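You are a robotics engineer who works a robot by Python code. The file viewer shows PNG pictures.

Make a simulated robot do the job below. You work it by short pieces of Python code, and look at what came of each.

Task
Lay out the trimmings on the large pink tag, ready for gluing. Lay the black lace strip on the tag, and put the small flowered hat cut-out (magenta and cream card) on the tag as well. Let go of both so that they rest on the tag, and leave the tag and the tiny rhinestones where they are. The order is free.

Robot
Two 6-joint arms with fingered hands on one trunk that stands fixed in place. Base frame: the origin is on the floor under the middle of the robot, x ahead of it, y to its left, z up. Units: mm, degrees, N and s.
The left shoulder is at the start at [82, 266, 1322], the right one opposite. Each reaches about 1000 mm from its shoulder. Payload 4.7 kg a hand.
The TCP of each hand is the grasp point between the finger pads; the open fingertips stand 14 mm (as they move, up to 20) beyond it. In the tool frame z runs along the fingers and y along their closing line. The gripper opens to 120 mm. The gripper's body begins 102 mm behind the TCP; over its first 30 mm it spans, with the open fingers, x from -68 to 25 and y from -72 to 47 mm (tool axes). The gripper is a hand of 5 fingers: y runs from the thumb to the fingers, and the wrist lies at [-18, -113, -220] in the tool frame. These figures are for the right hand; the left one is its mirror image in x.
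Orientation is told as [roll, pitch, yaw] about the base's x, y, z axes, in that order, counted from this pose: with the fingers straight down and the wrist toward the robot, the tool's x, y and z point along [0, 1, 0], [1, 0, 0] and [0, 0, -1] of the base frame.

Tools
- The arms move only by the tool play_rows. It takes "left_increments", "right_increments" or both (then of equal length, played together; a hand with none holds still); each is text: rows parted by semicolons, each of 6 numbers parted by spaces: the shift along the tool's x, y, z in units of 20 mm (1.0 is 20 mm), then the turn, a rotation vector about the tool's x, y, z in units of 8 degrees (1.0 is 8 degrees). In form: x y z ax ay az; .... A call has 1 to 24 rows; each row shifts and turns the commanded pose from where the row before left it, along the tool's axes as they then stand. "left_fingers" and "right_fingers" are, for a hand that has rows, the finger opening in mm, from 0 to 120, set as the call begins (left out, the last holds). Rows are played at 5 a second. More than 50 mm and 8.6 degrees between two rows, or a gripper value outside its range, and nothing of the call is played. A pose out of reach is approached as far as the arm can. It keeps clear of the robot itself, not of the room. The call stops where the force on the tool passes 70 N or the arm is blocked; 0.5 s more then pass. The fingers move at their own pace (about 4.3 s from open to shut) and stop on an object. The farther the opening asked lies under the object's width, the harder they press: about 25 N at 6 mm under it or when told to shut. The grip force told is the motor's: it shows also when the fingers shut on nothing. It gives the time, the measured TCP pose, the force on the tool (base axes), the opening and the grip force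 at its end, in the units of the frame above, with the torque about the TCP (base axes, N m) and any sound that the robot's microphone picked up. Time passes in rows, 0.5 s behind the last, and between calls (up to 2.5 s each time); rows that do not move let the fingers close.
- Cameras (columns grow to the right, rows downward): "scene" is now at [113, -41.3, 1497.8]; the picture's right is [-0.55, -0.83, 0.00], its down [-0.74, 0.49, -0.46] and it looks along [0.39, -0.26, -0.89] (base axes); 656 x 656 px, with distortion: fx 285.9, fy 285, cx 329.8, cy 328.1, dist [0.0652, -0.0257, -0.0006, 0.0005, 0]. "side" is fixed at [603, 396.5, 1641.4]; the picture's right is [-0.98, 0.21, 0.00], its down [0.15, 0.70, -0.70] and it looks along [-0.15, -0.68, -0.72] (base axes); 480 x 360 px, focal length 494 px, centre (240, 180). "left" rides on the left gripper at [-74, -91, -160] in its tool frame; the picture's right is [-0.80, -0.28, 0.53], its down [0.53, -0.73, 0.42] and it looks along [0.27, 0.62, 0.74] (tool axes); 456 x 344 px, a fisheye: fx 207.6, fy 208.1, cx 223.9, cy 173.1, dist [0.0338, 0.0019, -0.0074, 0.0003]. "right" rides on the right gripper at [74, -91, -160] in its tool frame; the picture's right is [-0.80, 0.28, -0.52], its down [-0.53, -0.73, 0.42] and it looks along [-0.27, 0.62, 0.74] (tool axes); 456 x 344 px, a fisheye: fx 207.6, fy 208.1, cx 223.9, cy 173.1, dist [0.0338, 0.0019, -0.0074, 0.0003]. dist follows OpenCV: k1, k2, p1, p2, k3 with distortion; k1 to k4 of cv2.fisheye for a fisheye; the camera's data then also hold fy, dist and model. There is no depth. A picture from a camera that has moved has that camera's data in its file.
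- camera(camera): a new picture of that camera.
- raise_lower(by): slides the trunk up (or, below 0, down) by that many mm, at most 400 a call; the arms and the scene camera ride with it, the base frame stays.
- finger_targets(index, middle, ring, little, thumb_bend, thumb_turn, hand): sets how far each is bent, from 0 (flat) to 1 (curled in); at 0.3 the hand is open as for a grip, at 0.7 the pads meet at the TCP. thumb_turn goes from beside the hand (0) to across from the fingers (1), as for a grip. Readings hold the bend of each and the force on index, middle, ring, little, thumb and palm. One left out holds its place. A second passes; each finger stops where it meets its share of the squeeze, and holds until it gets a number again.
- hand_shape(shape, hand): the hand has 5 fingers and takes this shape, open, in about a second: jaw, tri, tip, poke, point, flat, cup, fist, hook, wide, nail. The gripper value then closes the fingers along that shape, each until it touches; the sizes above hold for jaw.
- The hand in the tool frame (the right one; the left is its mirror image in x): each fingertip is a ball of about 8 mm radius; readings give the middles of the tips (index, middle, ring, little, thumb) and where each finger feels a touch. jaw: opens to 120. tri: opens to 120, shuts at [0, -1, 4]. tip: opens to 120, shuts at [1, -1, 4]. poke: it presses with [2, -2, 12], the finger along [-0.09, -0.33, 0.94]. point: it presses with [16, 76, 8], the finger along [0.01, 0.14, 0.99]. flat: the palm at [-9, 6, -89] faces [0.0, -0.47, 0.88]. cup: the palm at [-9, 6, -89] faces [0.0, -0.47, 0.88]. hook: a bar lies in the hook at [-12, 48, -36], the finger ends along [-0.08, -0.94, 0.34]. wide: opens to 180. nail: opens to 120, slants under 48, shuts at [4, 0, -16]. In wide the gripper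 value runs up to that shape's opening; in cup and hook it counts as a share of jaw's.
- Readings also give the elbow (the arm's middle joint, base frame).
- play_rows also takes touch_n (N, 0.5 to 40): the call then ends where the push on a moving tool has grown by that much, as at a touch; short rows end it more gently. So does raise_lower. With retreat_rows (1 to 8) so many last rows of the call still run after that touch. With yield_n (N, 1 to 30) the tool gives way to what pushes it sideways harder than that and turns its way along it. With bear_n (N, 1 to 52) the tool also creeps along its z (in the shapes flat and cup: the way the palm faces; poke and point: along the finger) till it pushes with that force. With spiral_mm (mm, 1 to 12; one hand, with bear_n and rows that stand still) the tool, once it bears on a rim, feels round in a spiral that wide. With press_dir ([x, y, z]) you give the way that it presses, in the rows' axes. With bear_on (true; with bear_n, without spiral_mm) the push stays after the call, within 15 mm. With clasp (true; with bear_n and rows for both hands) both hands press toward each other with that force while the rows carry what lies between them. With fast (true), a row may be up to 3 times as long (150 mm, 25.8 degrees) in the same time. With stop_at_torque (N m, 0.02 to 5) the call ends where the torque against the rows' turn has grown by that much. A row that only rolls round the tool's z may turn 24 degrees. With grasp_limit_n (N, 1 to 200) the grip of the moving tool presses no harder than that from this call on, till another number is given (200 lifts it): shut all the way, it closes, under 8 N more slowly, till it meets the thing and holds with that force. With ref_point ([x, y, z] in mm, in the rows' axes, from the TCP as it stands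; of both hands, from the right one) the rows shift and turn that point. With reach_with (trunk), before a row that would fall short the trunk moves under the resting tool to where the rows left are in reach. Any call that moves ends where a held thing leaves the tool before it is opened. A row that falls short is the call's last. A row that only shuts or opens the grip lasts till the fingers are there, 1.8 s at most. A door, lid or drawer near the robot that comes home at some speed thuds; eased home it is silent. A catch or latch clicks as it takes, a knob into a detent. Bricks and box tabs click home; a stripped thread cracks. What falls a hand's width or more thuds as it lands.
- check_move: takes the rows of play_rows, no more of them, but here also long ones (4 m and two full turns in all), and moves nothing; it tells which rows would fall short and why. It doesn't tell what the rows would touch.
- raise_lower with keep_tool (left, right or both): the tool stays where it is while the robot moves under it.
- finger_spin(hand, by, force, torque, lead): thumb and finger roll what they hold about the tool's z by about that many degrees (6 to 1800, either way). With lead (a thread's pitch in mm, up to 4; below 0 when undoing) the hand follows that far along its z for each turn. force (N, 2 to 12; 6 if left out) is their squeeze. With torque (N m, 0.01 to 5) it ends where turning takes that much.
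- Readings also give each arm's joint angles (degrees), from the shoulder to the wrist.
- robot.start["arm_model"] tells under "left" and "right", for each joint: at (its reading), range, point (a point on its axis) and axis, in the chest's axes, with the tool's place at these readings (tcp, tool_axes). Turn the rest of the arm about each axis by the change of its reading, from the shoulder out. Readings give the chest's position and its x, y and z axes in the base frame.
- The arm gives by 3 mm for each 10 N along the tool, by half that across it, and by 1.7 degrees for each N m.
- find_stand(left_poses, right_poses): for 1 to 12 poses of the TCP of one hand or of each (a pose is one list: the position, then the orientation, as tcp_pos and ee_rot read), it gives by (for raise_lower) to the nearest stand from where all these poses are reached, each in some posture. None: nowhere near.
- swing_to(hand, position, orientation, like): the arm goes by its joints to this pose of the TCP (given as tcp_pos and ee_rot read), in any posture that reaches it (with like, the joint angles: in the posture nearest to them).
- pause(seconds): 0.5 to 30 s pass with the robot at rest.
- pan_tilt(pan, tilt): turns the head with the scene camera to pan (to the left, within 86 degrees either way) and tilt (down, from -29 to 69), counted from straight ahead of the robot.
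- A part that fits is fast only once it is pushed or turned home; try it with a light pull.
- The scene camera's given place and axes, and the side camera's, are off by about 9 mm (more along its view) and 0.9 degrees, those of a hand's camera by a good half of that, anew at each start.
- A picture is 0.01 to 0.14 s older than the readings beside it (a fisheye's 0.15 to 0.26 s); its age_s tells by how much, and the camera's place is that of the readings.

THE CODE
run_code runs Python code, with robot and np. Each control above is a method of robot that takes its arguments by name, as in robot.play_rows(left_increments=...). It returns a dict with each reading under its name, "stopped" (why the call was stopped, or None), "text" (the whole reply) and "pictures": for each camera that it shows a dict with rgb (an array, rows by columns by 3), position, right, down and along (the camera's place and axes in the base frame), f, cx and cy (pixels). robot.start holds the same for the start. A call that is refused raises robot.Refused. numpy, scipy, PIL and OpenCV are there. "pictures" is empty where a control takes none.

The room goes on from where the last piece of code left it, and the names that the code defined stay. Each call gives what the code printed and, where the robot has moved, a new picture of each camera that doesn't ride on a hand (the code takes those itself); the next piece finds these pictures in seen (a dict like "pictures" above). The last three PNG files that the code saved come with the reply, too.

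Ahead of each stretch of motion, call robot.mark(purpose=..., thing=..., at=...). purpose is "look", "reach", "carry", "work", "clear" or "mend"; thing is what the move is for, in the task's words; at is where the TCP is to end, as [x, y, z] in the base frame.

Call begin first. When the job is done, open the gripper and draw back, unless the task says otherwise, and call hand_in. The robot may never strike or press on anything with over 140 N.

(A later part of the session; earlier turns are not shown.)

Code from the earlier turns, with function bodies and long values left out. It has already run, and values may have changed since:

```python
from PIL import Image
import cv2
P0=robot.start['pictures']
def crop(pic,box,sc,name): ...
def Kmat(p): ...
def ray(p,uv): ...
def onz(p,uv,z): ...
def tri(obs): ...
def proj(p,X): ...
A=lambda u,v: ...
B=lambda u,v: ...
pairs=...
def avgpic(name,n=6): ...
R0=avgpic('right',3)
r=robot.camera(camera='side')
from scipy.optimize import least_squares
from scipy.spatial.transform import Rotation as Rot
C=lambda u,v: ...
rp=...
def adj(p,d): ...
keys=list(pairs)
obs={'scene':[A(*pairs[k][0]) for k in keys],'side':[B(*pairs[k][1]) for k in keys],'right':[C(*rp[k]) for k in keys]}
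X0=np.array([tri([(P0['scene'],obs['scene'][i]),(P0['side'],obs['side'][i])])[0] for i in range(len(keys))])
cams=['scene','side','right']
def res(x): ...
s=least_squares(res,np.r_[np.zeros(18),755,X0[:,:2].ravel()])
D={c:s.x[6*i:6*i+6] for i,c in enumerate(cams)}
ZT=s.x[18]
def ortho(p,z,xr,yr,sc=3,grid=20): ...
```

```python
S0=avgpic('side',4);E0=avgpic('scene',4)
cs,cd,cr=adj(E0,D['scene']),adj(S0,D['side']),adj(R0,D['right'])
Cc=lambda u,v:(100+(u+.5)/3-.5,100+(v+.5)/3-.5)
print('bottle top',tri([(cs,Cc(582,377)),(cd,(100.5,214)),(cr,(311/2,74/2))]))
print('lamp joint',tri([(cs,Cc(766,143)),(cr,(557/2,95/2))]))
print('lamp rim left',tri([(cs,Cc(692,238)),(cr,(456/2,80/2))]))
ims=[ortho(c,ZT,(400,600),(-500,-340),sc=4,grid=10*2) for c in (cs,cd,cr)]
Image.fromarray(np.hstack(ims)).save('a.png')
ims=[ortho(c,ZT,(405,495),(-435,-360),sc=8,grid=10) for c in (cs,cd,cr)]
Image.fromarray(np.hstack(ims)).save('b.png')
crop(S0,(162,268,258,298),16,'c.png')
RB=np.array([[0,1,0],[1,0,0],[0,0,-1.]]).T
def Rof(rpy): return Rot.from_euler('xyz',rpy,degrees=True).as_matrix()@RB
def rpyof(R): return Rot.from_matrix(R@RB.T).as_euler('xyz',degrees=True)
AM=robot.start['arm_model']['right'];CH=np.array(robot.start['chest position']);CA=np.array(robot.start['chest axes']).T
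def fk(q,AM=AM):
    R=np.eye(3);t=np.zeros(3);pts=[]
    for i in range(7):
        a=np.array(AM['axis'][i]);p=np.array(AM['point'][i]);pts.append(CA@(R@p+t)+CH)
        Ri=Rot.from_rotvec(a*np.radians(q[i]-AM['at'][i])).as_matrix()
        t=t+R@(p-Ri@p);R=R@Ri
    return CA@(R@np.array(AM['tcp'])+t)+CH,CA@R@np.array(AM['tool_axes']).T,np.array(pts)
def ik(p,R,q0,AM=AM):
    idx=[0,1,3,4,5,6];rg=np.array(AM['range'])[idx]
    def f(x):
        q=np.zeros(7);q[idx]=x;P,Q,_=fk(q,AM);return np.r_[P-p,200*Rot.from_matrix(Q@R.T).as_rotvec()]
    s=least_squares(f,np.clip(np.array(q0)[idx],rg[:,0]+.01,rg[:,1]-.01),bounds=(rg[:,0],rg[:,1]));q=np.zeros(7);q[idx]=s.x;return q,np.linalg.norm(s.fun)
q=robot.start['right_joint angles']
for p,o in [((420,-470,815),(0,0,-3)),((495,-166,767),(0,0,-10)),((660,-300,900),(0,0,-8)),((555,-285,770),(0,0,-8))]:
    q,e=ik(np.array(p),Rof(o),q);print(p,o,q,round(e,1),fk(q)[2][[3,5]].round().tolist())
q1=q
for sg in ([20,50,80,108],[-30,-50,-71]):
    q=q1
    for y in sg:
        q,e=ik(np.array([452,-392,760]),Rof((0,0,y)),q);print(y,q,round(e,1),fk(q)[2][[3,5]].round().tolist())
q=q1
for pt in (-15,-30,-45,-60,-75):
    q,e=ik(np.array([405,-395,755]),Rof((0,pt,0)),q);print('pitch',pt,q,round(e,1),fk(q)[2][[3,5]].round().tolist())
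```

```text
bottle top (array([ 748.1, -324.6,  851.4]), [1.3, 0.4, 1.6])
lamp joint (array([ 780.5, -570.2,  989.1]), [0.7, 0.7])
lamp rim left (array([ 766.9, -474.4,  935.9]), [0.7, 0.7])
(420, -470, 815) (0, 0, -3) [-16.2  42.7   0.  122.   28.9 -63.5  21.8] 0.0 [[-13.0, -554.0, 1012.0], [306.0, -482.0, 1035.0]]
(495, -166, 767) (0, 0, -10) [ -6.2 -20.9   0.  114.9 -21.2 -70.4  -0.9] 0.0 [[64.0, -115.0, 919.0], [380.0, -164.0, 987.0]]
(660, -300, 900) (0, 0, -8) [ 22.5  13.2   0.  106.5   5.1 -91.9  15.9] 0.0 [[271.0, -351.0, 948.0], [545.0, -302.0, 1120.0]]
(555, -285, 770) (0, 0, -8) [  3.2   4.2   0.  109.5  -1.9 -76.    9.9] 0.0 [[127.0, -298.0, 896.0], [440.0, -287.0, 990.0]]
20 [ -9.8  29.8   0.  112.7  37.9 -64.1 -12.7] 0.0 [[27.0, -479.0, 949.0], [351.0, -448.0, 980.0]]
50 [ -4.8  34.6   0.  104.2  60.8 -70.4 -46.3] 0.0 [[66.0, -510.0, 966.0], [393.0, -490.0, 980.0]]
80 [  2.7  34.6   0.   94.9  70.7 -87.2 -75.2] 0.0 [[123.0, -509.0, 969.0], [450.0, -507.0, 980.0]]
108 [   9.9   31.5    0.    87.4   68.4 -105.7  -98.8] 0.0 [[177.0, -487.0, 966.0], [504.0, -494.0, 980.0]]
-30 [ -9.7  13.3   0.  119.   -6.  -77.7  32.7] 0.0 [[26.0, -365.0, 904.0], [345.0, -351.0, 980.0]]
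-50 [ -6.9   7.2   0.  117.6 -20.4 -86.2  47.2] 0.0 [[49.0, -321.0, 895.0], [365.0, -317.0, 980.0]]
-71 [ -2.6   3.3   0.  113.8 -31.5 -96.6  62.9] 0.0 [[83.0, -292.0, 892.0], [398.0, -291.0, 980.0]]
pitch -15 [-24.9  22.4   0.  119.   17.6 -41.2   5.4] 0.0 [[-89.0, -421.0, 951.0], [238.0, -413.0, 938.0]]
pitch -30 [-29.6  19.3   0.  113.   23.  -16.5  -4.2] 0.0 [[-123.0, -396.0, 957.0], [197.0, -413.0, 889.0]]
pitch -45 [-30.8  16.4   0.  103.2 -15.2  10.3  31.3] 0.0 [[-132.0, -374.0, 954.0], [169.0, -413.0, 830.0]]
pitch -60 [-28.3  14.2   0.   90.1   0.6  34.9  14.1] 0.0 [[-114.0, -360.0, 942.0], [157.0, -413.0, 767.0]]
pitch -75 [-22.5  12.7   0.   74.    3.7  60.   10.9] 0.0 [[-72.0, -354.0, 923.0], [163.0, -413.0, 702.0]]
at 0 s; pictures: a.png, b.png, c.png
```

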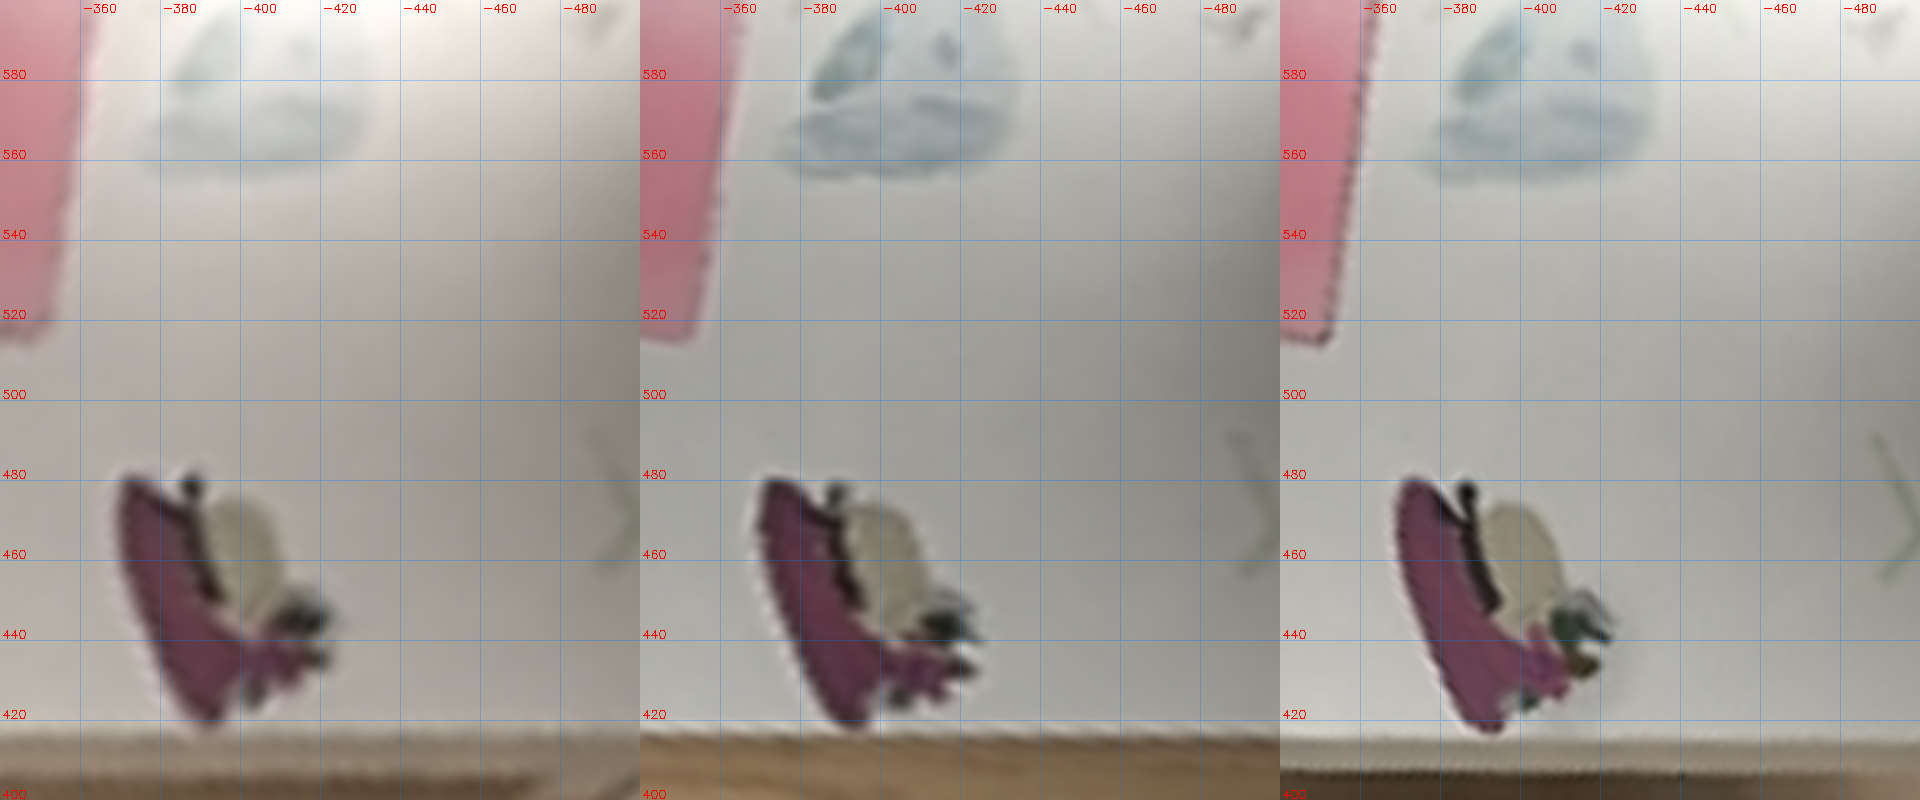

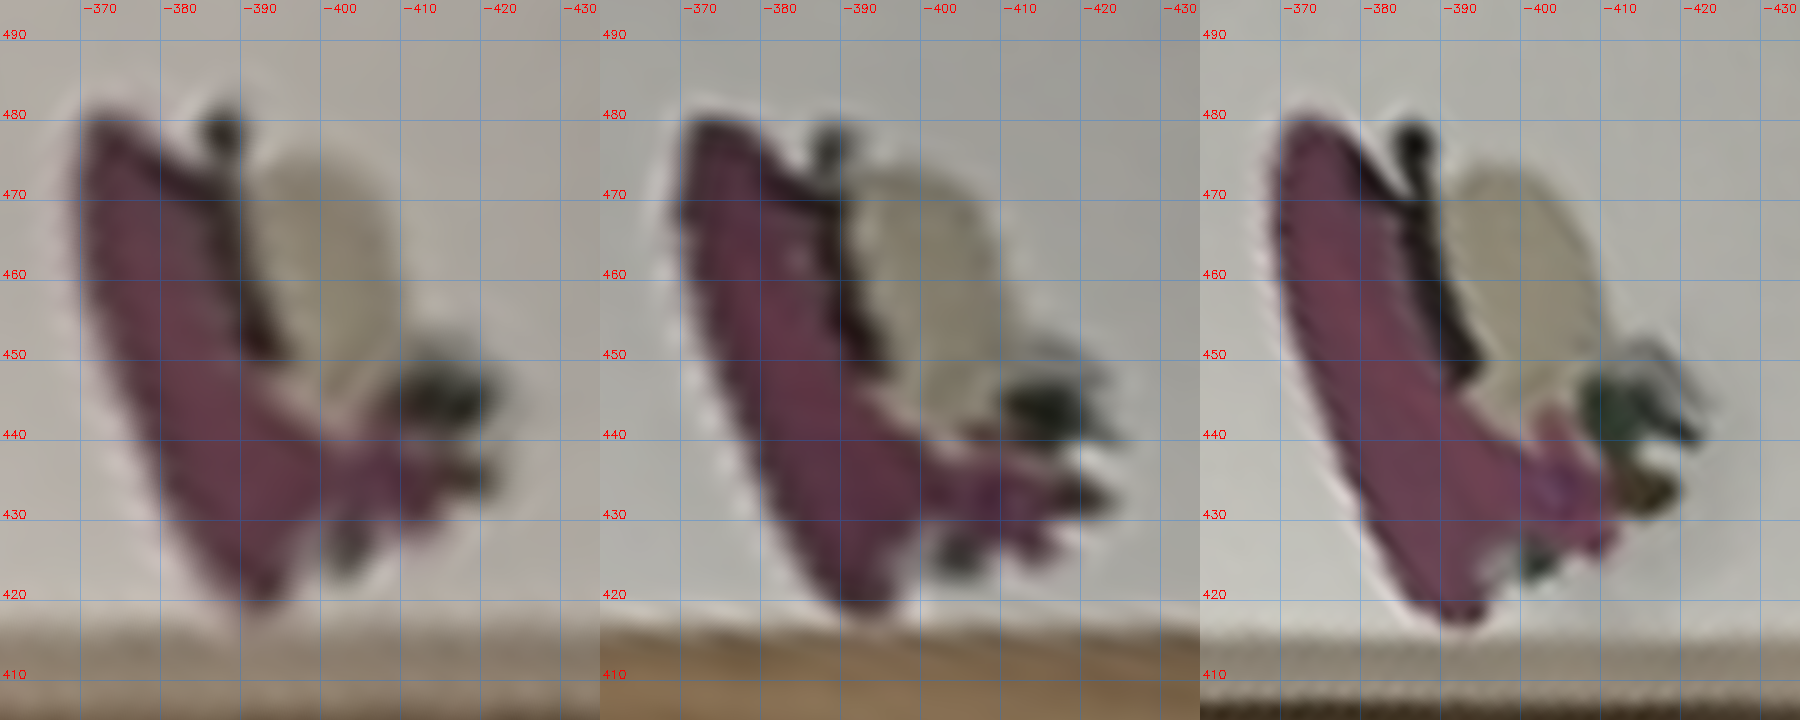

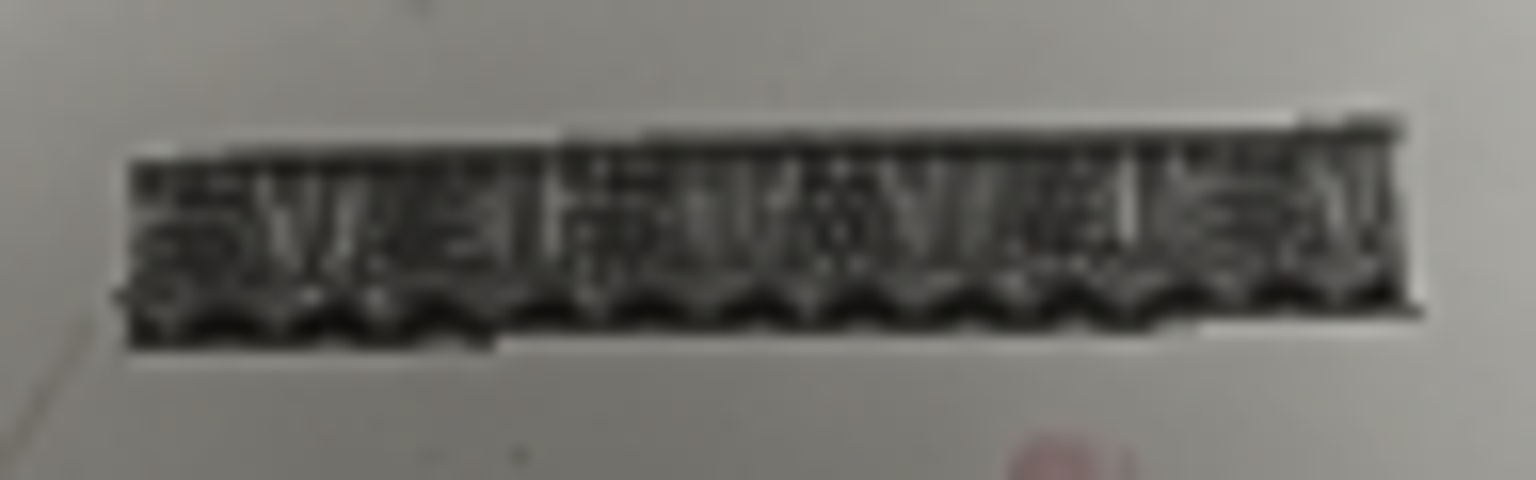

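```python
from scipy.spatial.transform import Slerp
from scipy.interpolate import CubicSpline
LAST=dict(robot.start)
def upd(r,show=True):
    for k,v in r.items(): LAST[k]=v
    if show:
        print('stopped:',r['stopped'],'| t',r.get('clock'))
        for k in ('tcp_pos','ee_rot','ft_force','moment','grip_width','grip_force','finger forces','fingertips','joint angles'):
            print('  ',k,r.get('right_'+k))
        ex=[l for l in r['text'].split('\n') if not l.startswith(('left_','right_tcp','right_ee','right_ft_force:','right_moment','right_grip','right_finger forces','right_fingertips','right_joint','right_elbow','clock','chest axes','head','trunk'))]
        print('  ',' | '.join(ex))
    return r
def cur(): return np.array(LAST['right_tcp_pos'],float),Rof(LAST['right_ee_rot'])
def rows_from(poses,start=None):
    p,R=start or cur();out=[]
    for P,Q in poses:
        d=R.T@(np.array(P)-p)/20;w=np.degrees(Rot.from_matrix(R.T@Q).as_rotvec())/8
        out.append(' '.join('%.4f'%v for v in np.r_[d,w]));p,R=np.array(P,float),Q
    return '; '.join(out)
def path(wps,n,start=None,ease=True):
    p,R=start or cur()
    Ps=np.array([p]+[w[0] for w in wps],float);Rs=Rot.from_matrix([R]+[Rof(w[1]) if np.ndim(w[1])==1 else w[1] for w in wps])
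    seg=np.maximum(np.linalg.norm(np.diff(Ps,axis=0),axis=1),[2.5*np.degrees((Rs[i].inv()*Rs[i+1]).magnitude()) for i in range(len(wps))])+1e-6
    s=np.r_[0,np.cumsum(seg)];s/=s[-1]
    t=np.arange(1,n+1)/n
    if ease:t=0.35*t+0.65*(3*t*t-2*t**3)
    t=np.clip(t,0,1)
    from scipy.interpolate import PchipInterpolator
    f=PchipInterpolator(s,Ps);sl=Slerp(s,Rs)
    return [(f(x),sl(x).as_matrix()) for x in t]
def go(wps,n,fingers=None,start=None,ease=True,**kw):
    a=dict(right_increments=rows_from(path(wps,n,start,ease),start),**kw)
    if fingers is not None:a['right_fingers']=fingers
    return upd(robot.play_rows(**a))
def chk(wps,n=20,start=None):
    print(robot.check_move(right_increments=rows_from(path(wps,n,start),start))['text'])
chk([((420,-470,815),(0,0,-3)),((495,-166,800),(0,0,-10)),((495,-166,765),(0,0,-10))])
chk([((420,-470,815),(0,0,-3)),((495,-166,800),(0,0,-10)),((520,-170,900),(0,0,-10))])
chk([((420,-470,815),(0,0,-3)),((600,-185,800),(0,0,-10)),((600,-185,765),(0,0,-10))])
chk([((420,-470,815),(0,0,20)),((547,-175,800),(0,0,80)),((547,-175,765),(0,0,80))])
print(robot.find_stand(right_poses=[[495,-166,765,0,0,-10]])['text'])
```

```text
right hand would fall short: row 14, 15, 16, 17, 18, 19 (row 14: the arm would meet the robot's body; short by 17.0 mm and 0.0 degrees; no clear posture reaches the last pose from here; it does with the tool turned by [25.0, 17.0, 0.0] degrees about the base axes; with reach_with the robot looks for a place from which the rows are in reach)
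right fingertips at the last pose, as now bent (base frame): [[562.0, -169.0, 763.0], [558.0, -189.0, 762.0], [556.0, -209.0, 767.0], [551.0, -226.0, 789.0], [426.0, -152.0, 764.0]]
right hand would fall short: row 13, 14, 15, 16, 17, 18, 19, 20 (row 13: the arm would meet the robot's body; short by 33.0 mm and 1.0 degrees; no clear posture reaches the last pose from here; it does with the tool turned by [12.0, 9.0, 0.0] degrees about the base axes; with reach_with the robot looks for a place from which the rows are in reach)
right fingertips at the last pose, as now bent (base frame): [[587.0, -173.0, 898.0], [583.0, -193.0, 897.0], [581.0, -213.0, 902.0], [575.0, -230.0, 924.0], [450.0, -156.0, 899.0]]
right hand would fall short: row 16, 17, 18 (row 16: the arm would meet the robot's body; short by 4.0 mm and 0.0 degrees; the last pose is in reach with the trunk moved by 100.0 mm; with reach_with the robot looks for a place from which the rows are in reach)
right fingertips at the last pose, as now bent (base frame): [[667.0, -188.0, 764.0], [663.0, -208.0, 763.0], [661.0, -228.0, 768.0], [655.0, -245.0, 790.0], [530.0, -171.0, 764.0]]
every row is in reach
right fingertips at the last pose, as now bent (base frame): [[550.0, -105.0, 763.0], [570.0, -109.0, 762.0], [590.0, -111.0, 767.0], [607.0, -116.0, 789.0], [533.0, -241.0, 764.0]]
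by: None
at 0 s; pictures: scene, side
```

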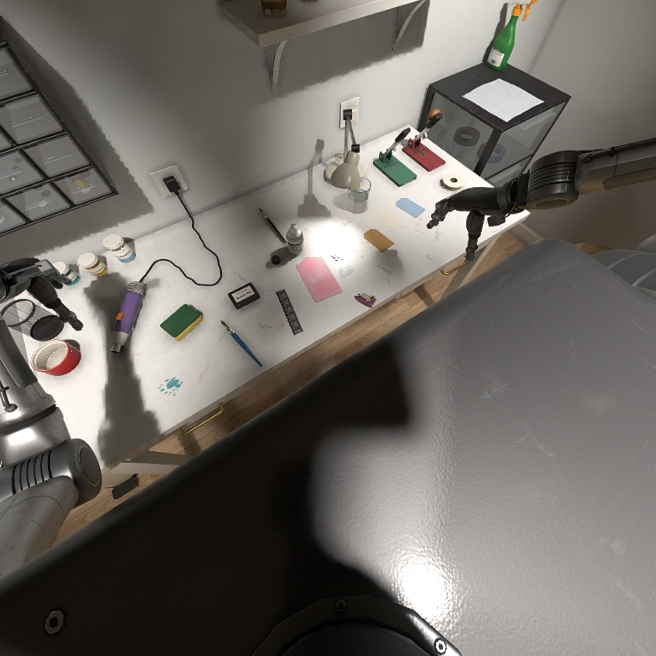

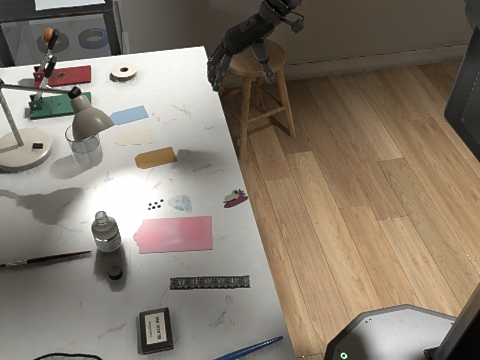

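```python
for nm,p in (('near',(495,-166)),('far',(600,-185))):
    for yaw in (-10,0,10):
        for roll in (0,5,10,15,20,25,30):
            r=robot.find_stand(right_poses=[[p[0],p[1],765,roll,0,yaw],[p[0],p[1],800,roll,0,yaw]])
            print(nm,yaw,roll,r['text'],end=' ; ')
        print()
for yaw in (170,160,150,-190):
    print(yaw,robot.find_stand(right_poses=[[495,-166,765,0,0,yaw]])['text'])
for yaw in (-10,-20,-30):
  for roll in (0,-15,-25):
    print('left',yaw,roll,robot.find_stand(left_poses=[[495,-166,765,roll,0,yaw]])['text'],robot.find_stand(left_poses=[[600,-185,765,roll,0,yaw]])['text'])
```

```text
near -10 0 by: None ; near -10 5 by: None ; near -10 10 by: None ; near -10 15 by: None ; near -10 20 by: 0.0 ; near -10 25 by: 0.0 ; near -10 30 by: 0.0 ; 
near 0 0 by: None ; near 0 5 by: None ; near 0 10 by: 100.0 ; near 0 15 by: 0.0 ; near 0 20 by: 0.0 ; near 0 25 by: 0.0 ; near 0 30 by: 0.0 ; 
near 10 0 by: None ; near 10 5 by: 100.0 ; near 10 10 by: 0.0 ; near 10 15 by: 0.0 ; near 10 20 by: 0.0 ; near 10 25 by: 0.0 ; near 10 30 by: 0.0 ; 
far -10 0 by: -200.0 ; far -10 5 by: 0.0 ; far -10 10 by: 0.0 ; far -10 15 by: 0.0 ; far -10 20 by: 0.0 ; far -10 25 by: 0.0 ; far -10 30 by: 0.0 ; 
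far 0 0 by: 0.0 ; far 0 5 by: 0.0 ; far 0 10 by: 0.0 ; far 0 15 by: 0.0 ; far 0 20 by: 0.0 ; far 0 25 by: 0.0 ; far 0 30 by: 0.0 ; 
far 10 0 by: 0.0 ; far 10 5 by: 0.0 ; far 10 10 by: 0.0 ; far 10 15 by: 0.0 ; far 10 20 by: 0.0 ; far 10 25 by: 0.0 ; far 10 30 by: 0.0 ; 
170 by: None
160 by: None
150 by: 100.0
-190 by: None
left -10 0 by: None by: None
left -10 -15 by: None by: None
left -10 -25 by: None by: None
left -20 0 by: None by: None
left -20 -15 by: None by: None
left -20 -25 by: None by: None
left -30 0 by: None by: None
left -30 -15 by: None by: None
left -30 -25 by: None by: -700.0
at 0 s; pictures: scene, side
```

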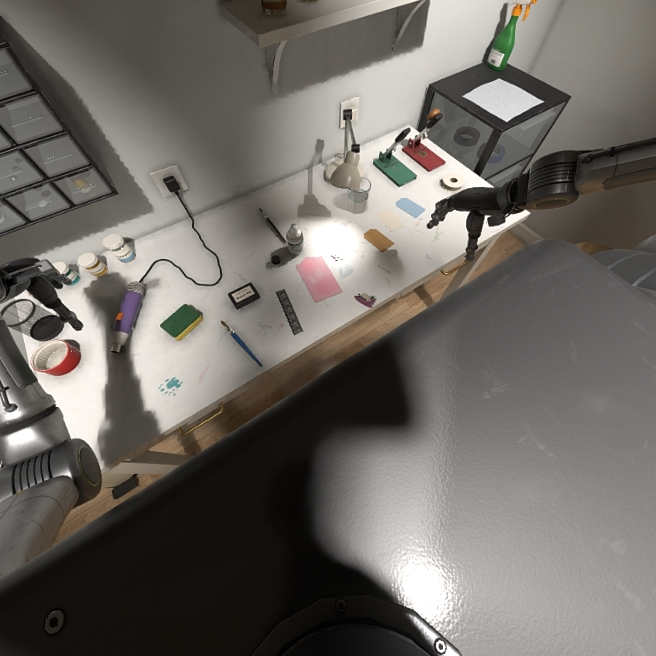

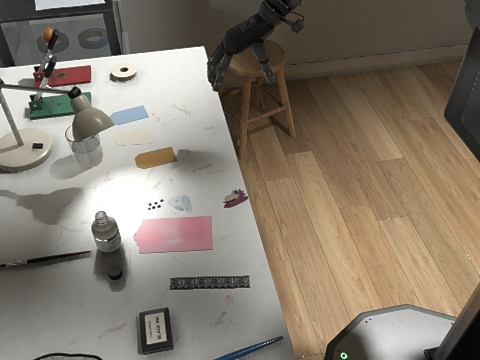

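```python
robot.mark(purpose='reach',thing='black lace strip',at=[495,-166,790])
upd(robot.hand_shape(shape='tip',hand='right'))
go([((445,-400,820),(10,0,-4))],10,fingers=36)
R1=avgpic('right',3)
crop(R1,(0,0,456,344),3,'a.png')
def hc(p):
    # carry the start correction of the hand camera along with it
    M0=np.array([P0['right'][k] for k in('right','down','along')]).T;M=np.array([p[k] for k in('right','down','along')]).T
    T=M@M0.T;return adj(p,np.r_[T@D['right'][:3],T@D['right'][3:]])
Image.fromarray(ortho(hc(R1),ZT,(380,720),(-480,-100),sc=3)).save('b.png')
```

```text
stopped: None | t 0.9
   tcp_pos [390.9, -592.1, 944.8]
   ee_rot [0.2, 0.2, 0.0]
   ft_force [-0.1, -1.3, -0.1]
   moment [-0.04, -0.01, -0.01]
   grip_width 115.9
   grip_force 0.1
   finger forces [0.0, 0.0, 0.0, 0.0, 0.0, 0.1]
   fingertips [[0.3, 64.4, 4.9], [-10.5, -3.7, -51.3], [-29.8, -8.9, -63.2], [-43.1, -11.4, -66.0], [0.3, -69.2, 2.3]]
   joint angles [-39.7, 96.6, 0.0, 121.1, 37.0, -23.9, 58.3]
   right_shape: tip | right_bend: [0.32, 0.9, 0.94, 0.92, 0.31, 0.97] | chest position: [4.0, -2.5, 1318.7]
stopped: None | t 4.2
   tcp_pos [444.9, -399.4, 823.1]
   ee_rot [10.1, -0.2, -4.1]
   ft_force [0.5, 0.5, 0.8]
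   moment [-0.01, 0.01, -0.03]
   grip_width 35.6
   grip_force 0.1
   finger forces [0.1, 0.1, 0.0, 0.0, 0.0, 0.0]
   fingertips [[-0.3, 26.2, 4.8], [-11.0, -5.5, -55.8], [-30.5, -8.0, -65.2], [-43.7, -9.7, -73.5], [-0.4, -26.8, 2.8]]
   joint angles [-12.6, 36.2, 0.0, 123.9, 32.1, -67.3, 24.0]
   right_shape: tip | right_bend: [0.58, 0.93, 0.95, 0.96, 0.58, 1.0] | right joints allow a turn about the tool's z of: [70.0, -120.0] | chest position: [4.1, -0.2, 1319.4]
at 4 s; pictures: scene, side, a.png, b.png
```

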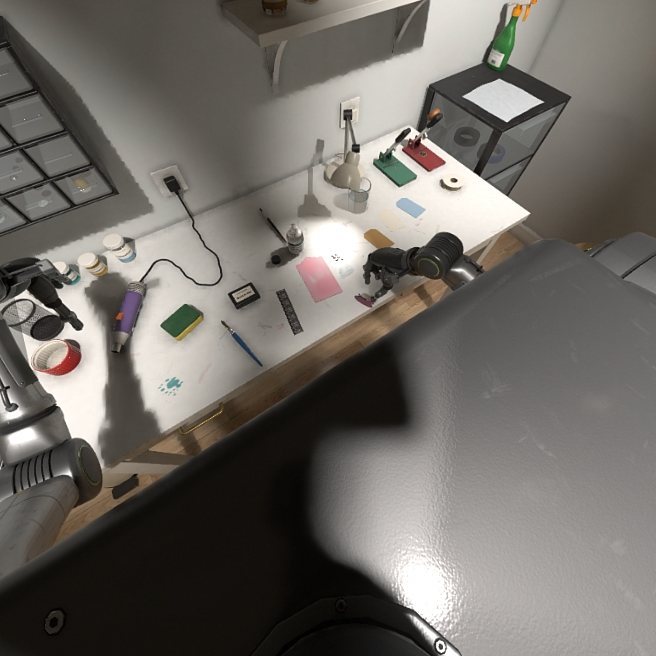

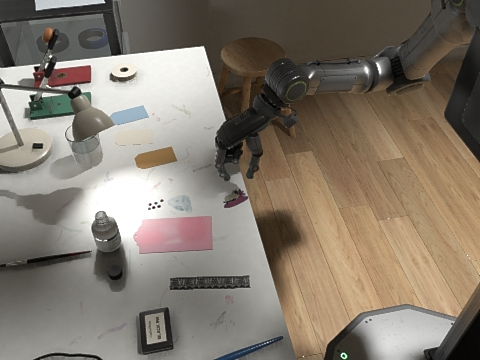

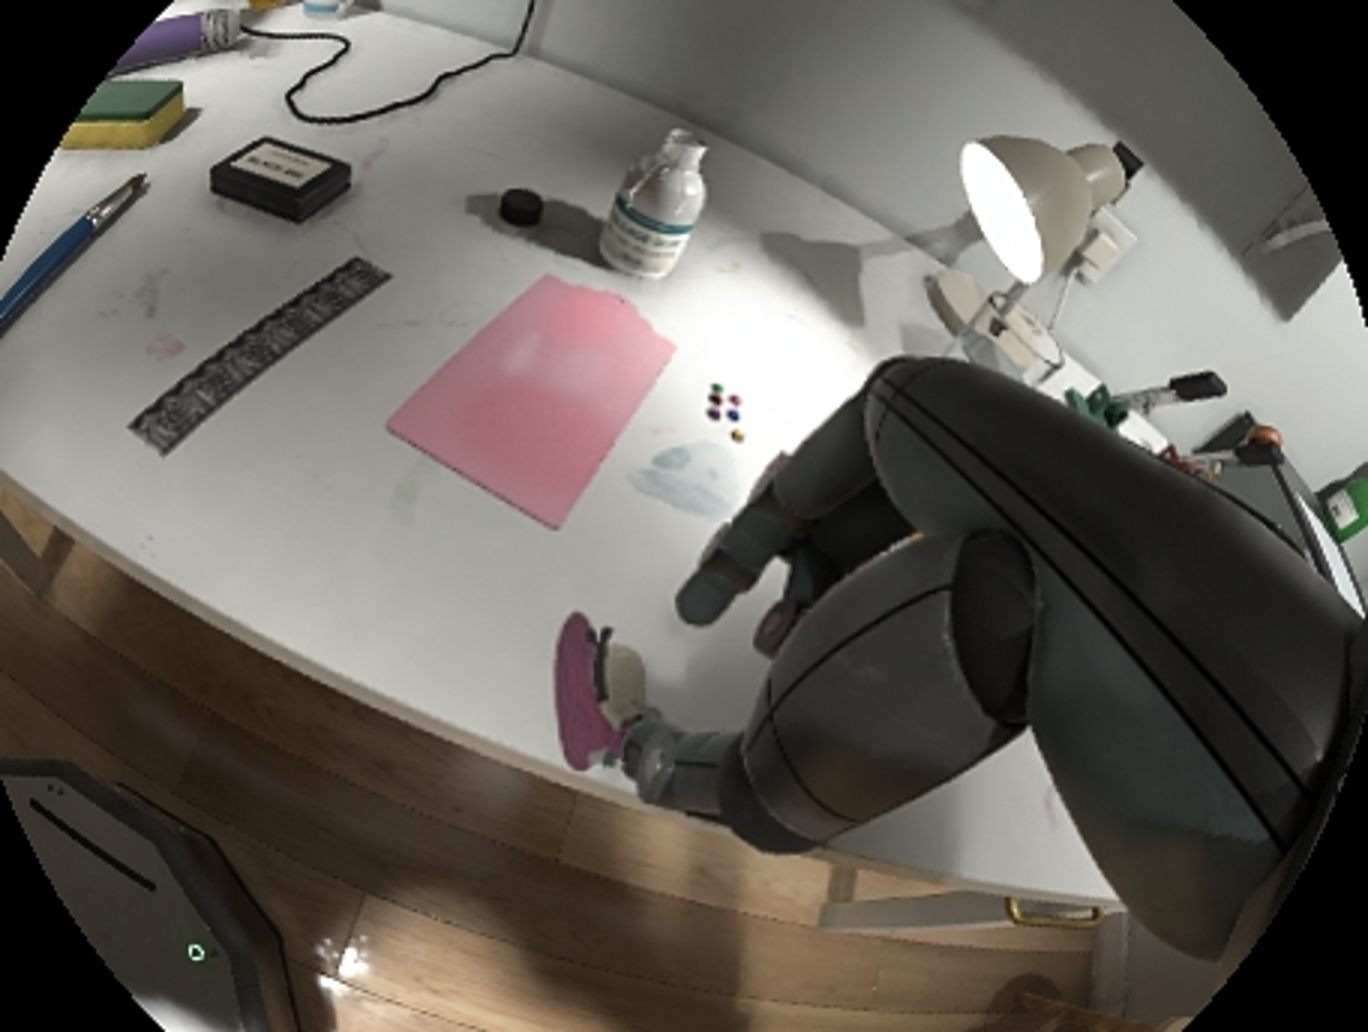

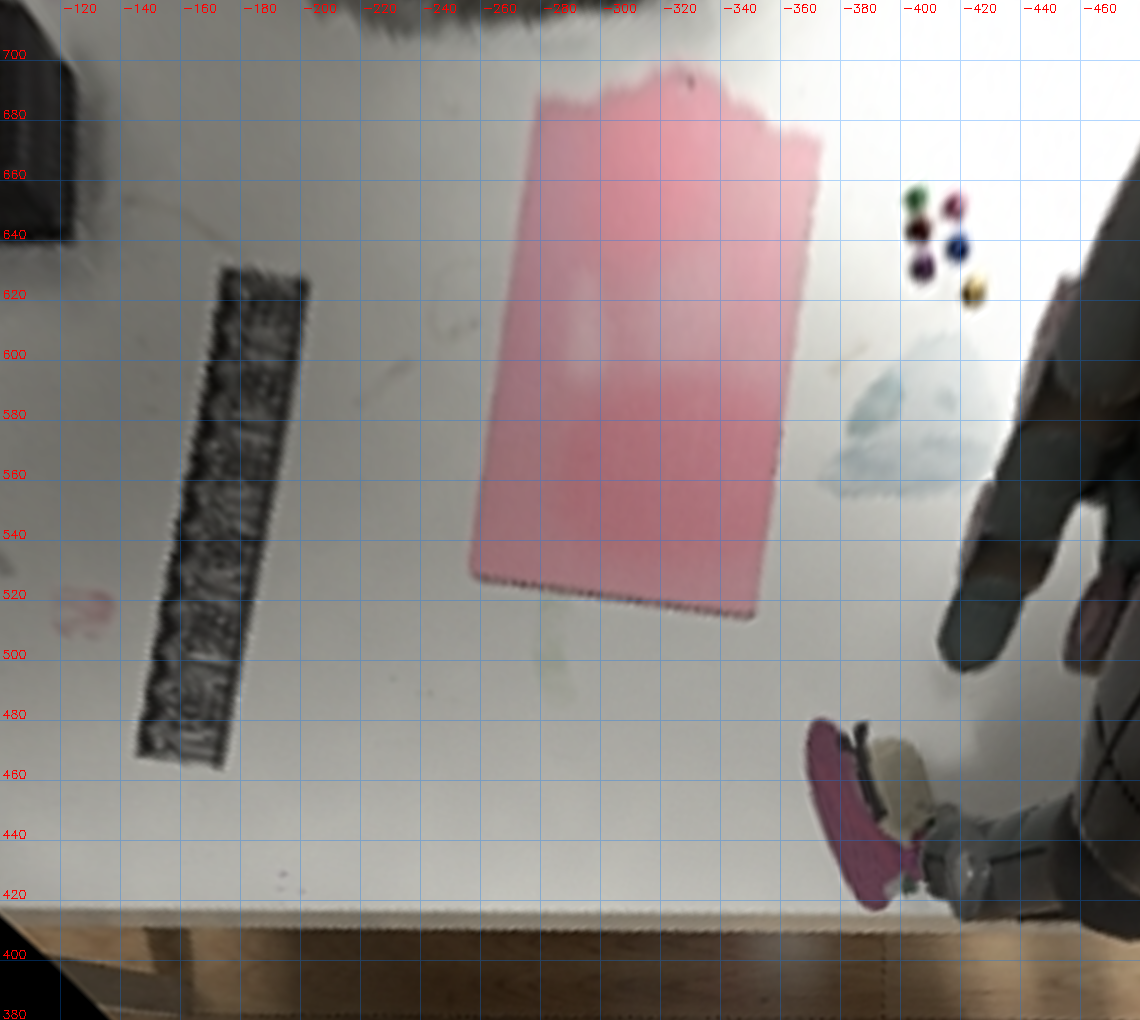

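```python
crop(R1,(170,190,250,275),12,'a.png')
crop(R1,(35,78,140,160),11,'b.png')
p,R=cur()
tips=np.array(LAST['right_fingertips'])@R.T+p
print(proj(hc(R1),tips[[0,4]]),proj(R1,tips[[0,4]]))
print((proj(hc(R1),tips[[0,4]])-[170,190]+.5)*12)
print(R1['position'], R.T@(R1['position']-p))
for roll in (18,20,22,24):
    print(roll);chk([((495,-166,790),(roll,0,-10)),((495,-166,762),(roll,0,-10)),((520,-172,820),(roll,0,-10)),((570,-190,900),(roll,0,-10))],24)
```

```text
[[230.9 197.3]
 [216.3 244.5]] [[229.7 196.4]
 [215.3 242.7]]
[[736.7  94.1]
 [561.7 659.6]]
[ 357.4 -347.7  992.8] [  74.4  -90.4 -159.4]
18
right hand would fall short: row 13 (row 13: the arm would meet the robot's body; short by 7.0 mm and 1.0 degrees; another posture of the arm reaches the last pose; with reach_with the robot looks for a place from which the rows are in reach)
right fingertips at the last pose, as now bent (base frame): [[594.0, -192.0, 894.0], [558.0, -215.0, 948.0], [552.0, -235.0, 952.0], [547.0, -249.0, 955.0], [542.0, -183.0, 895.0]]
20
every row is in reach
right fingertips at the last pose, as now bent (base frame): [[594.0, -192.0, 894.0], [558.0, -217.0, 947.0], [552.0, -237.0, 950.0], [547.0, -251.0, 952.0], [542.0, -183.0, 895.0]]
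22
every row is in reach
right fingertips at the last pose, as now bent (base frame): [[594.0, -192.0, 894.0], [558.0, -218.0, 946.0], [551.0, -239.0, 948.0], [547.0, -253.0, 950.0], [542.0, -183.0, 895.0]]
24
every row is in reach
right fingertips at the last pose, as now bent (base frame): [[594.0, -191.0, 895.0], [558.0, -220.0, 945.0], [551.0, -241.0, 946.0], [546.0, -255.0, 948.0], [542.0, -183.0, 895.0]]
at 4 s; pictures: scene, side, a.png, b.png
```

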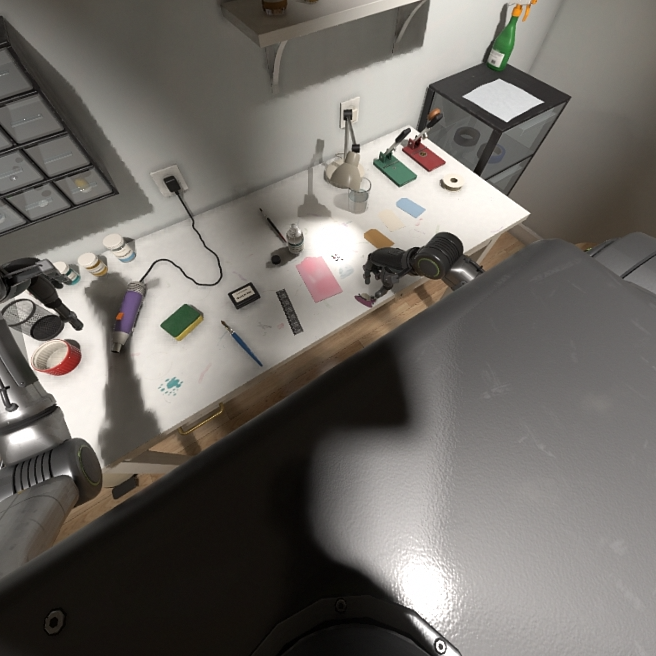

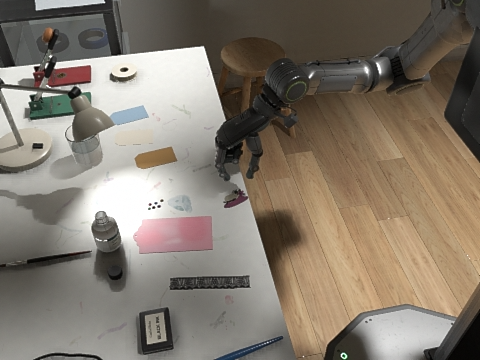

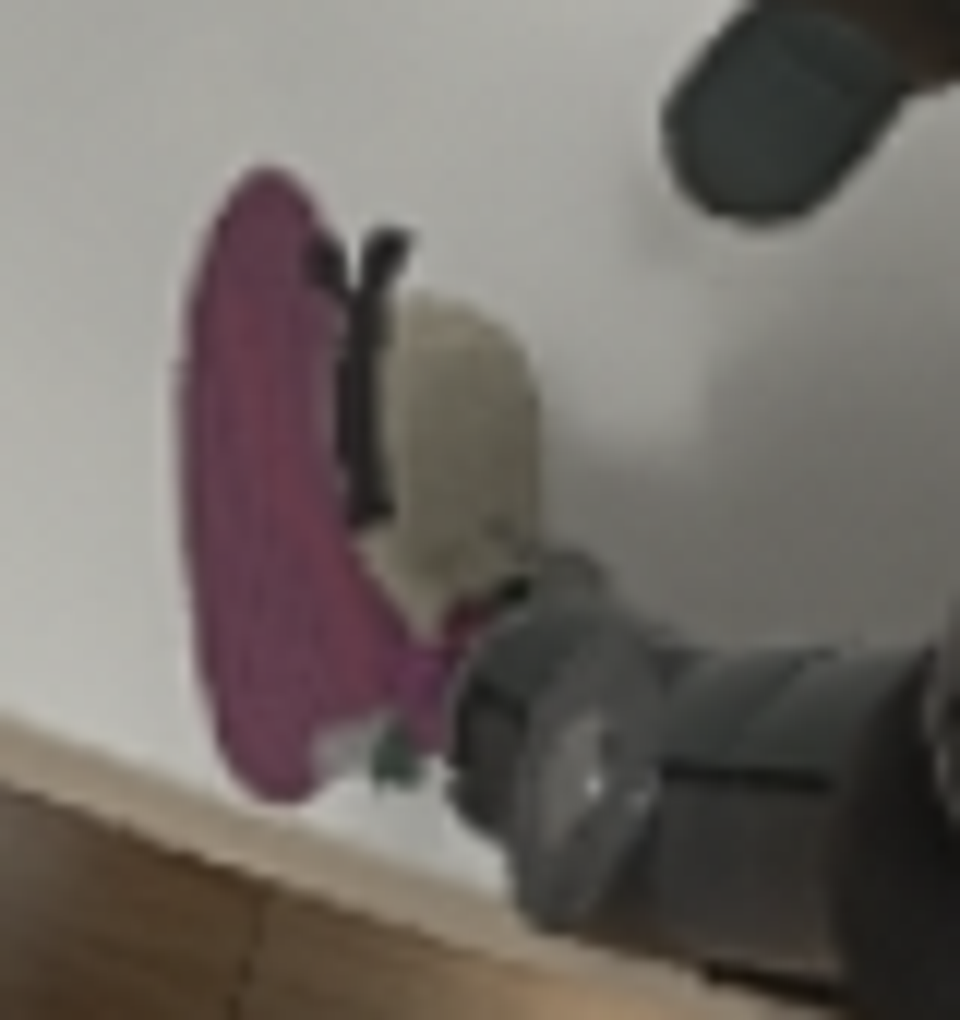

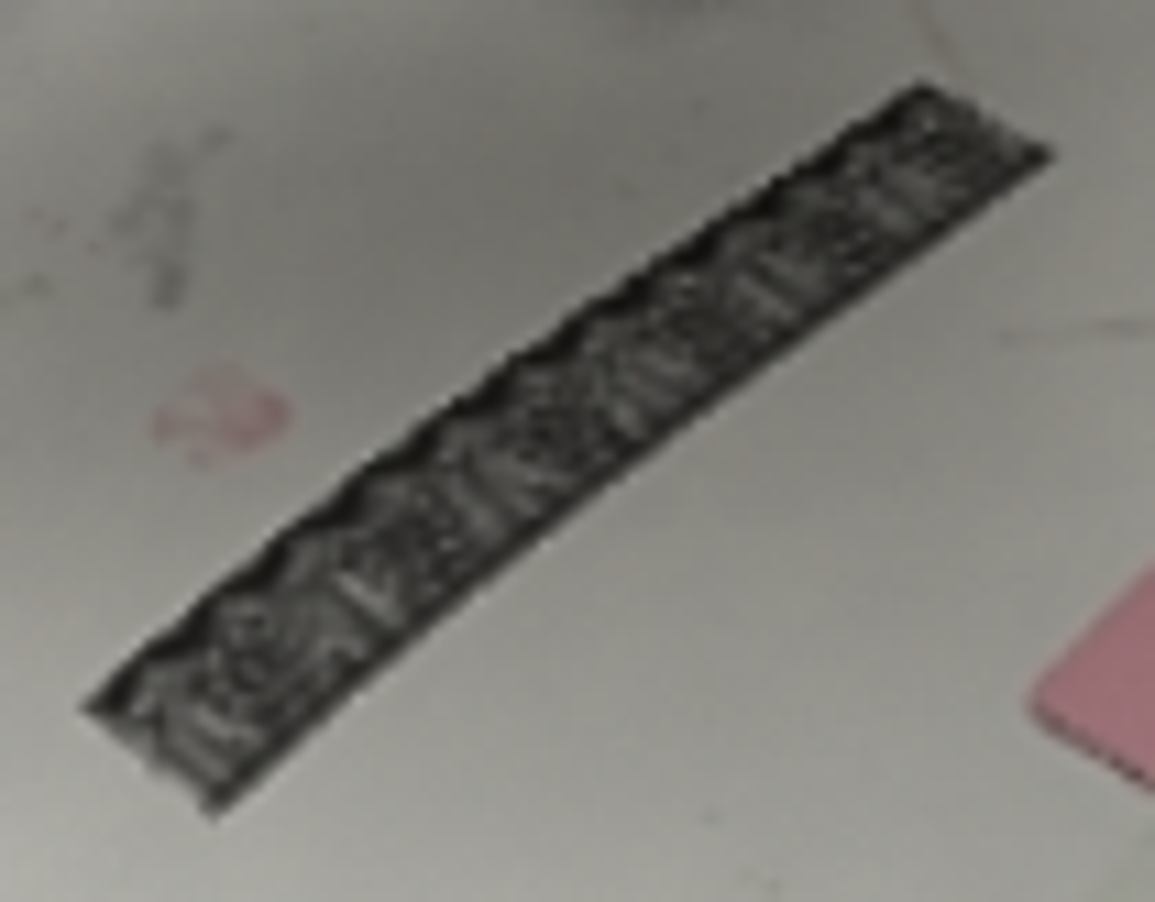

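```python
robot.mark(purpose='reach',thing='black lace strip',at=[501,-168,768])
go([((492,-205,803),(21,-1,-9)),((501,-168,782),(22,-1,-10))],10)
R2=avgpic('right',3)
crop(R2,(110,100,330,300),5,'a.png')
def tipsw():
    p,R=cur();return (np.array(LAST['right_fingertips'])@R.T+p)[[0,4]]
def omark(im,pts,xr,yr,sc,col=(0,255,0)):
    for q in pts: cv2.drawMarker(im,(int((yr[1]-q[1])*sc),int((xr[1]-q[0])*sc)),col,0,12,1)
    return im
print(tipsw())
xr,yr=(400,700),(-380,-100)
Image.fromarray(omark(ortho(hc(R2),ZT,xr,yr,sc=3.5),tipsw(),xr,yr,3.5)).save('b.png')
```

```text
stopped: None | t 7.4
   tcp_pos [498.8, -165.6, 779.9]
   ee_rot [21.9, -0.9, -9.8]
   ft_force [-0.3, -1.0, -0.2]
   moment [0.02, 0.01, 0.02]
   grip_width 35.6
   grip_force 0.2
   finger forces [0.1, 0.0, 0.1, 0.1, 0.0, 0.0]
   fingertips [[-0.3, 26.2, 4.8], [-11.0, -5.5, -55.8], [-30.5, -8.0, -65.2], [-43.7, -9.7, -73.5], [-0.4, -26.8, 2.8]]
   joint angles [-7.5, -6.6, 0.0, 117.8, 8.7, -70.1, 11.6]
   right_shape: tip | right_bend: [0.58, 0.93, 0.95, 0.96, 0.58, 1.0] | right joints allow a turn about the tool's z of: [0.0, -140.0] | chest position: [4.8, 1.4, 1318.2]
[[ 524.9 -168.6  775.7]
 [ 472.6 -160.4  776.7]]
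at 7 s; pictures: scene, side, a.png, b.png
```

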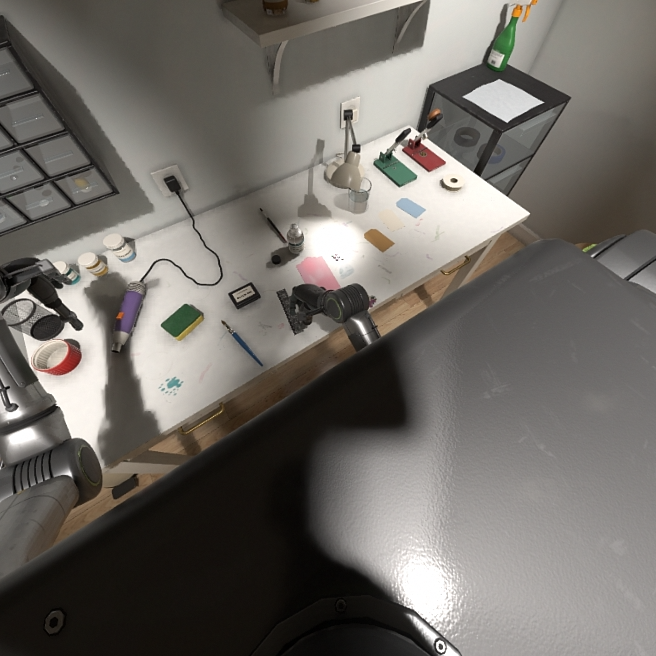

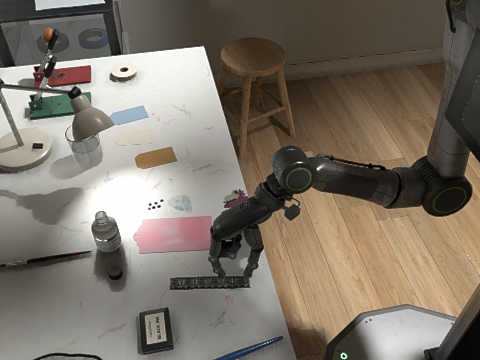

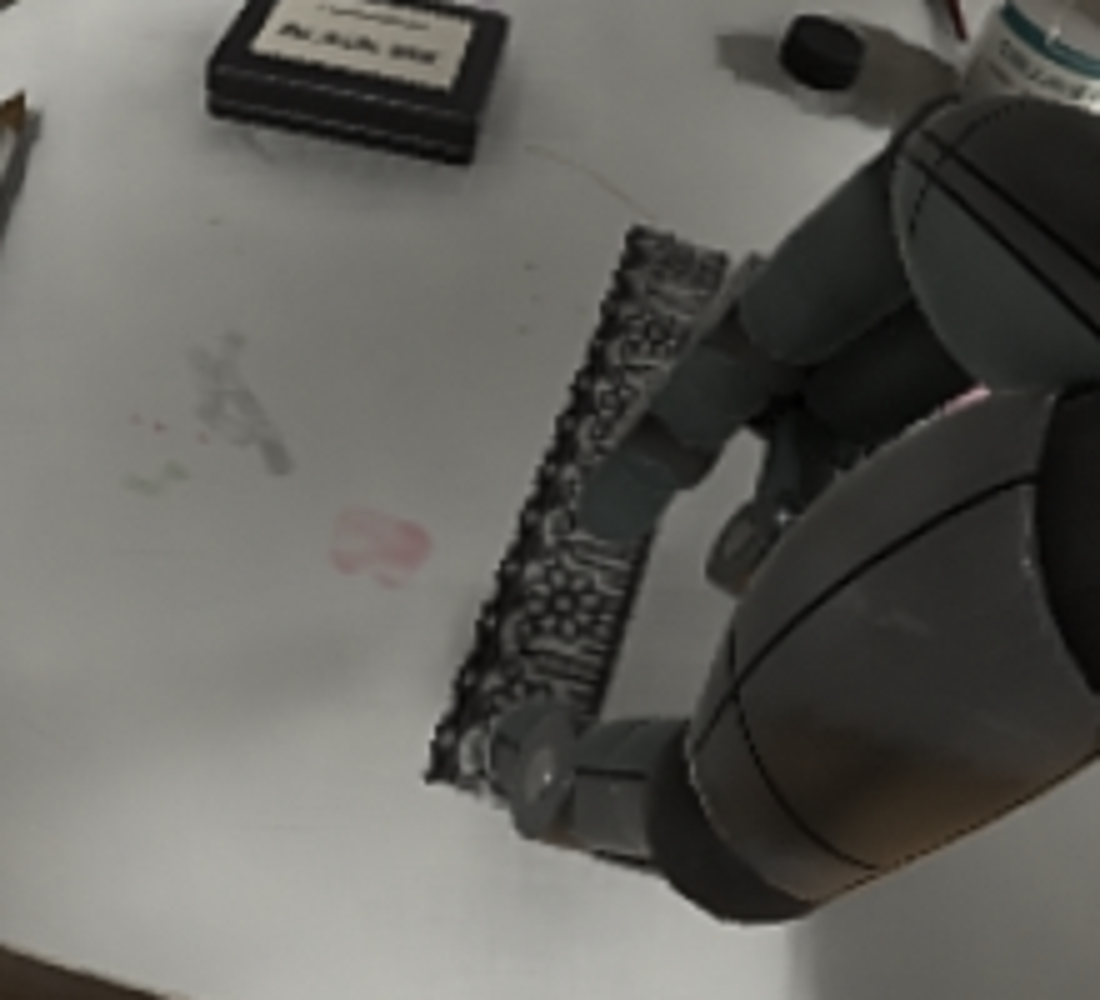

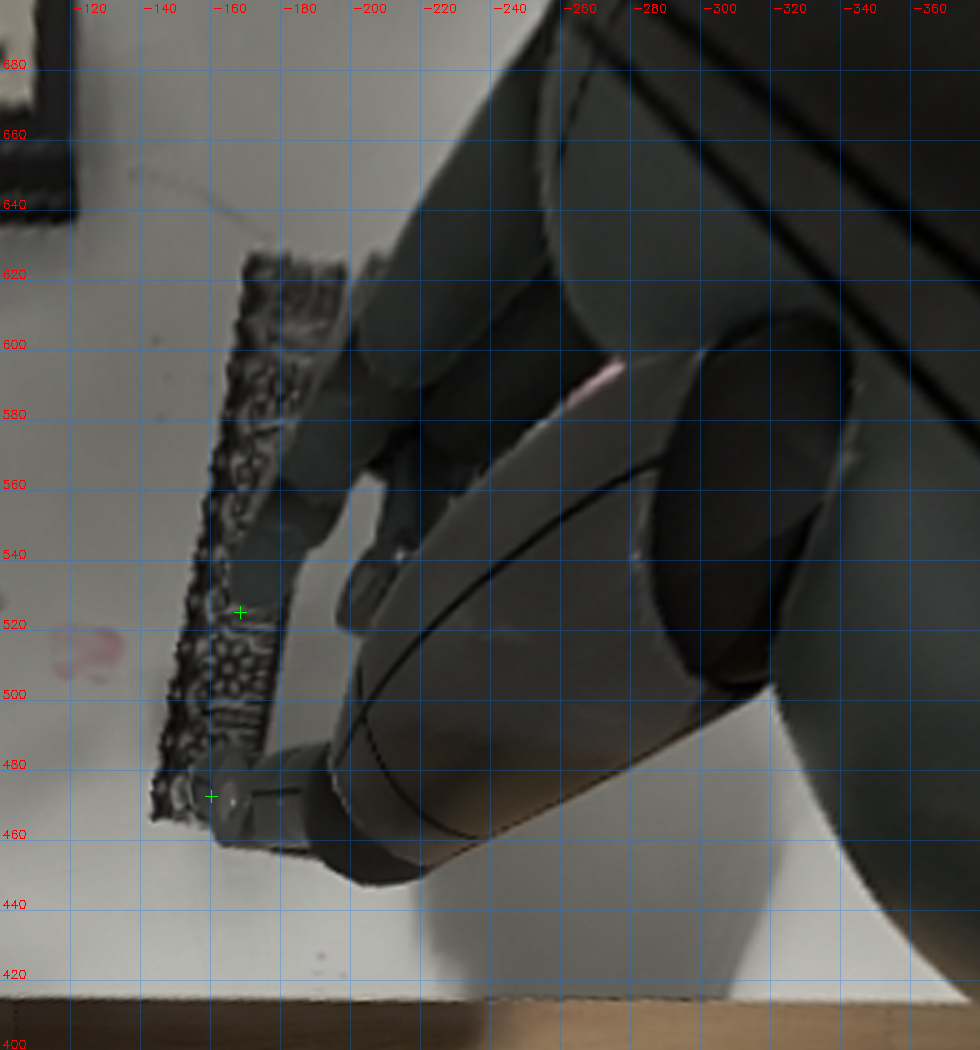

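```python
r=go([((499.5,-166,758),(22,-1.2,-10))],8,ease=False,touch_n=2.5)
print(tipsw())
R3=avgpic('right',2)
crop(R3,(160,160,280,290),8,'a.png')
```

```text
stopped: stopped in row 7 (right hand): the force on the tool changed by as much as was asked; the commanded pose now lies on the row's line, as far along as the tool got | t 9.4
   tcp_pos [498.9, -168.3, 765.8]
   ee_rot [21.8, -1.0, -9.6]
   ft_force [-0.3, -0.9, 0.2]
   moment [-0.02, -0.01, 0.02]
   grip_width 36.9
   grip_force 0.0
   finger forces [0.1, 0.1, 0.1, 0.0, 0.0, 0.1]
   fingertips [[-0.3, 26.2, 4.8], [-11.0, -5.5, -55.8], [-30.5, -8.0, -65.2], [-43.7, -9.7, -73.5], [-0.4, -26.8, 2.8]]
   joint angles [-7.9, -6.2, 0.0, 115.7, 9.2, -67.6, 11.2]
   right_shape: tip | right_bend: [0.58, 0.93, 0.95, 0.96, 0.58, 1.0] | right joints allow a turn about the tool's z of: [0.0, -140.0] | chest position: [4.9, 1.4, 1318.1] | stopped in row 7 (right hand): the force on the tool changed by as much as was asked; the commanded pose now lies on the row's line, as far along as the tool got
[[ 525.1 -171.2  761.7]
 [ 472.6 -163.2  762.6]]
at 9 s; pictures: scene, side, a.png
```

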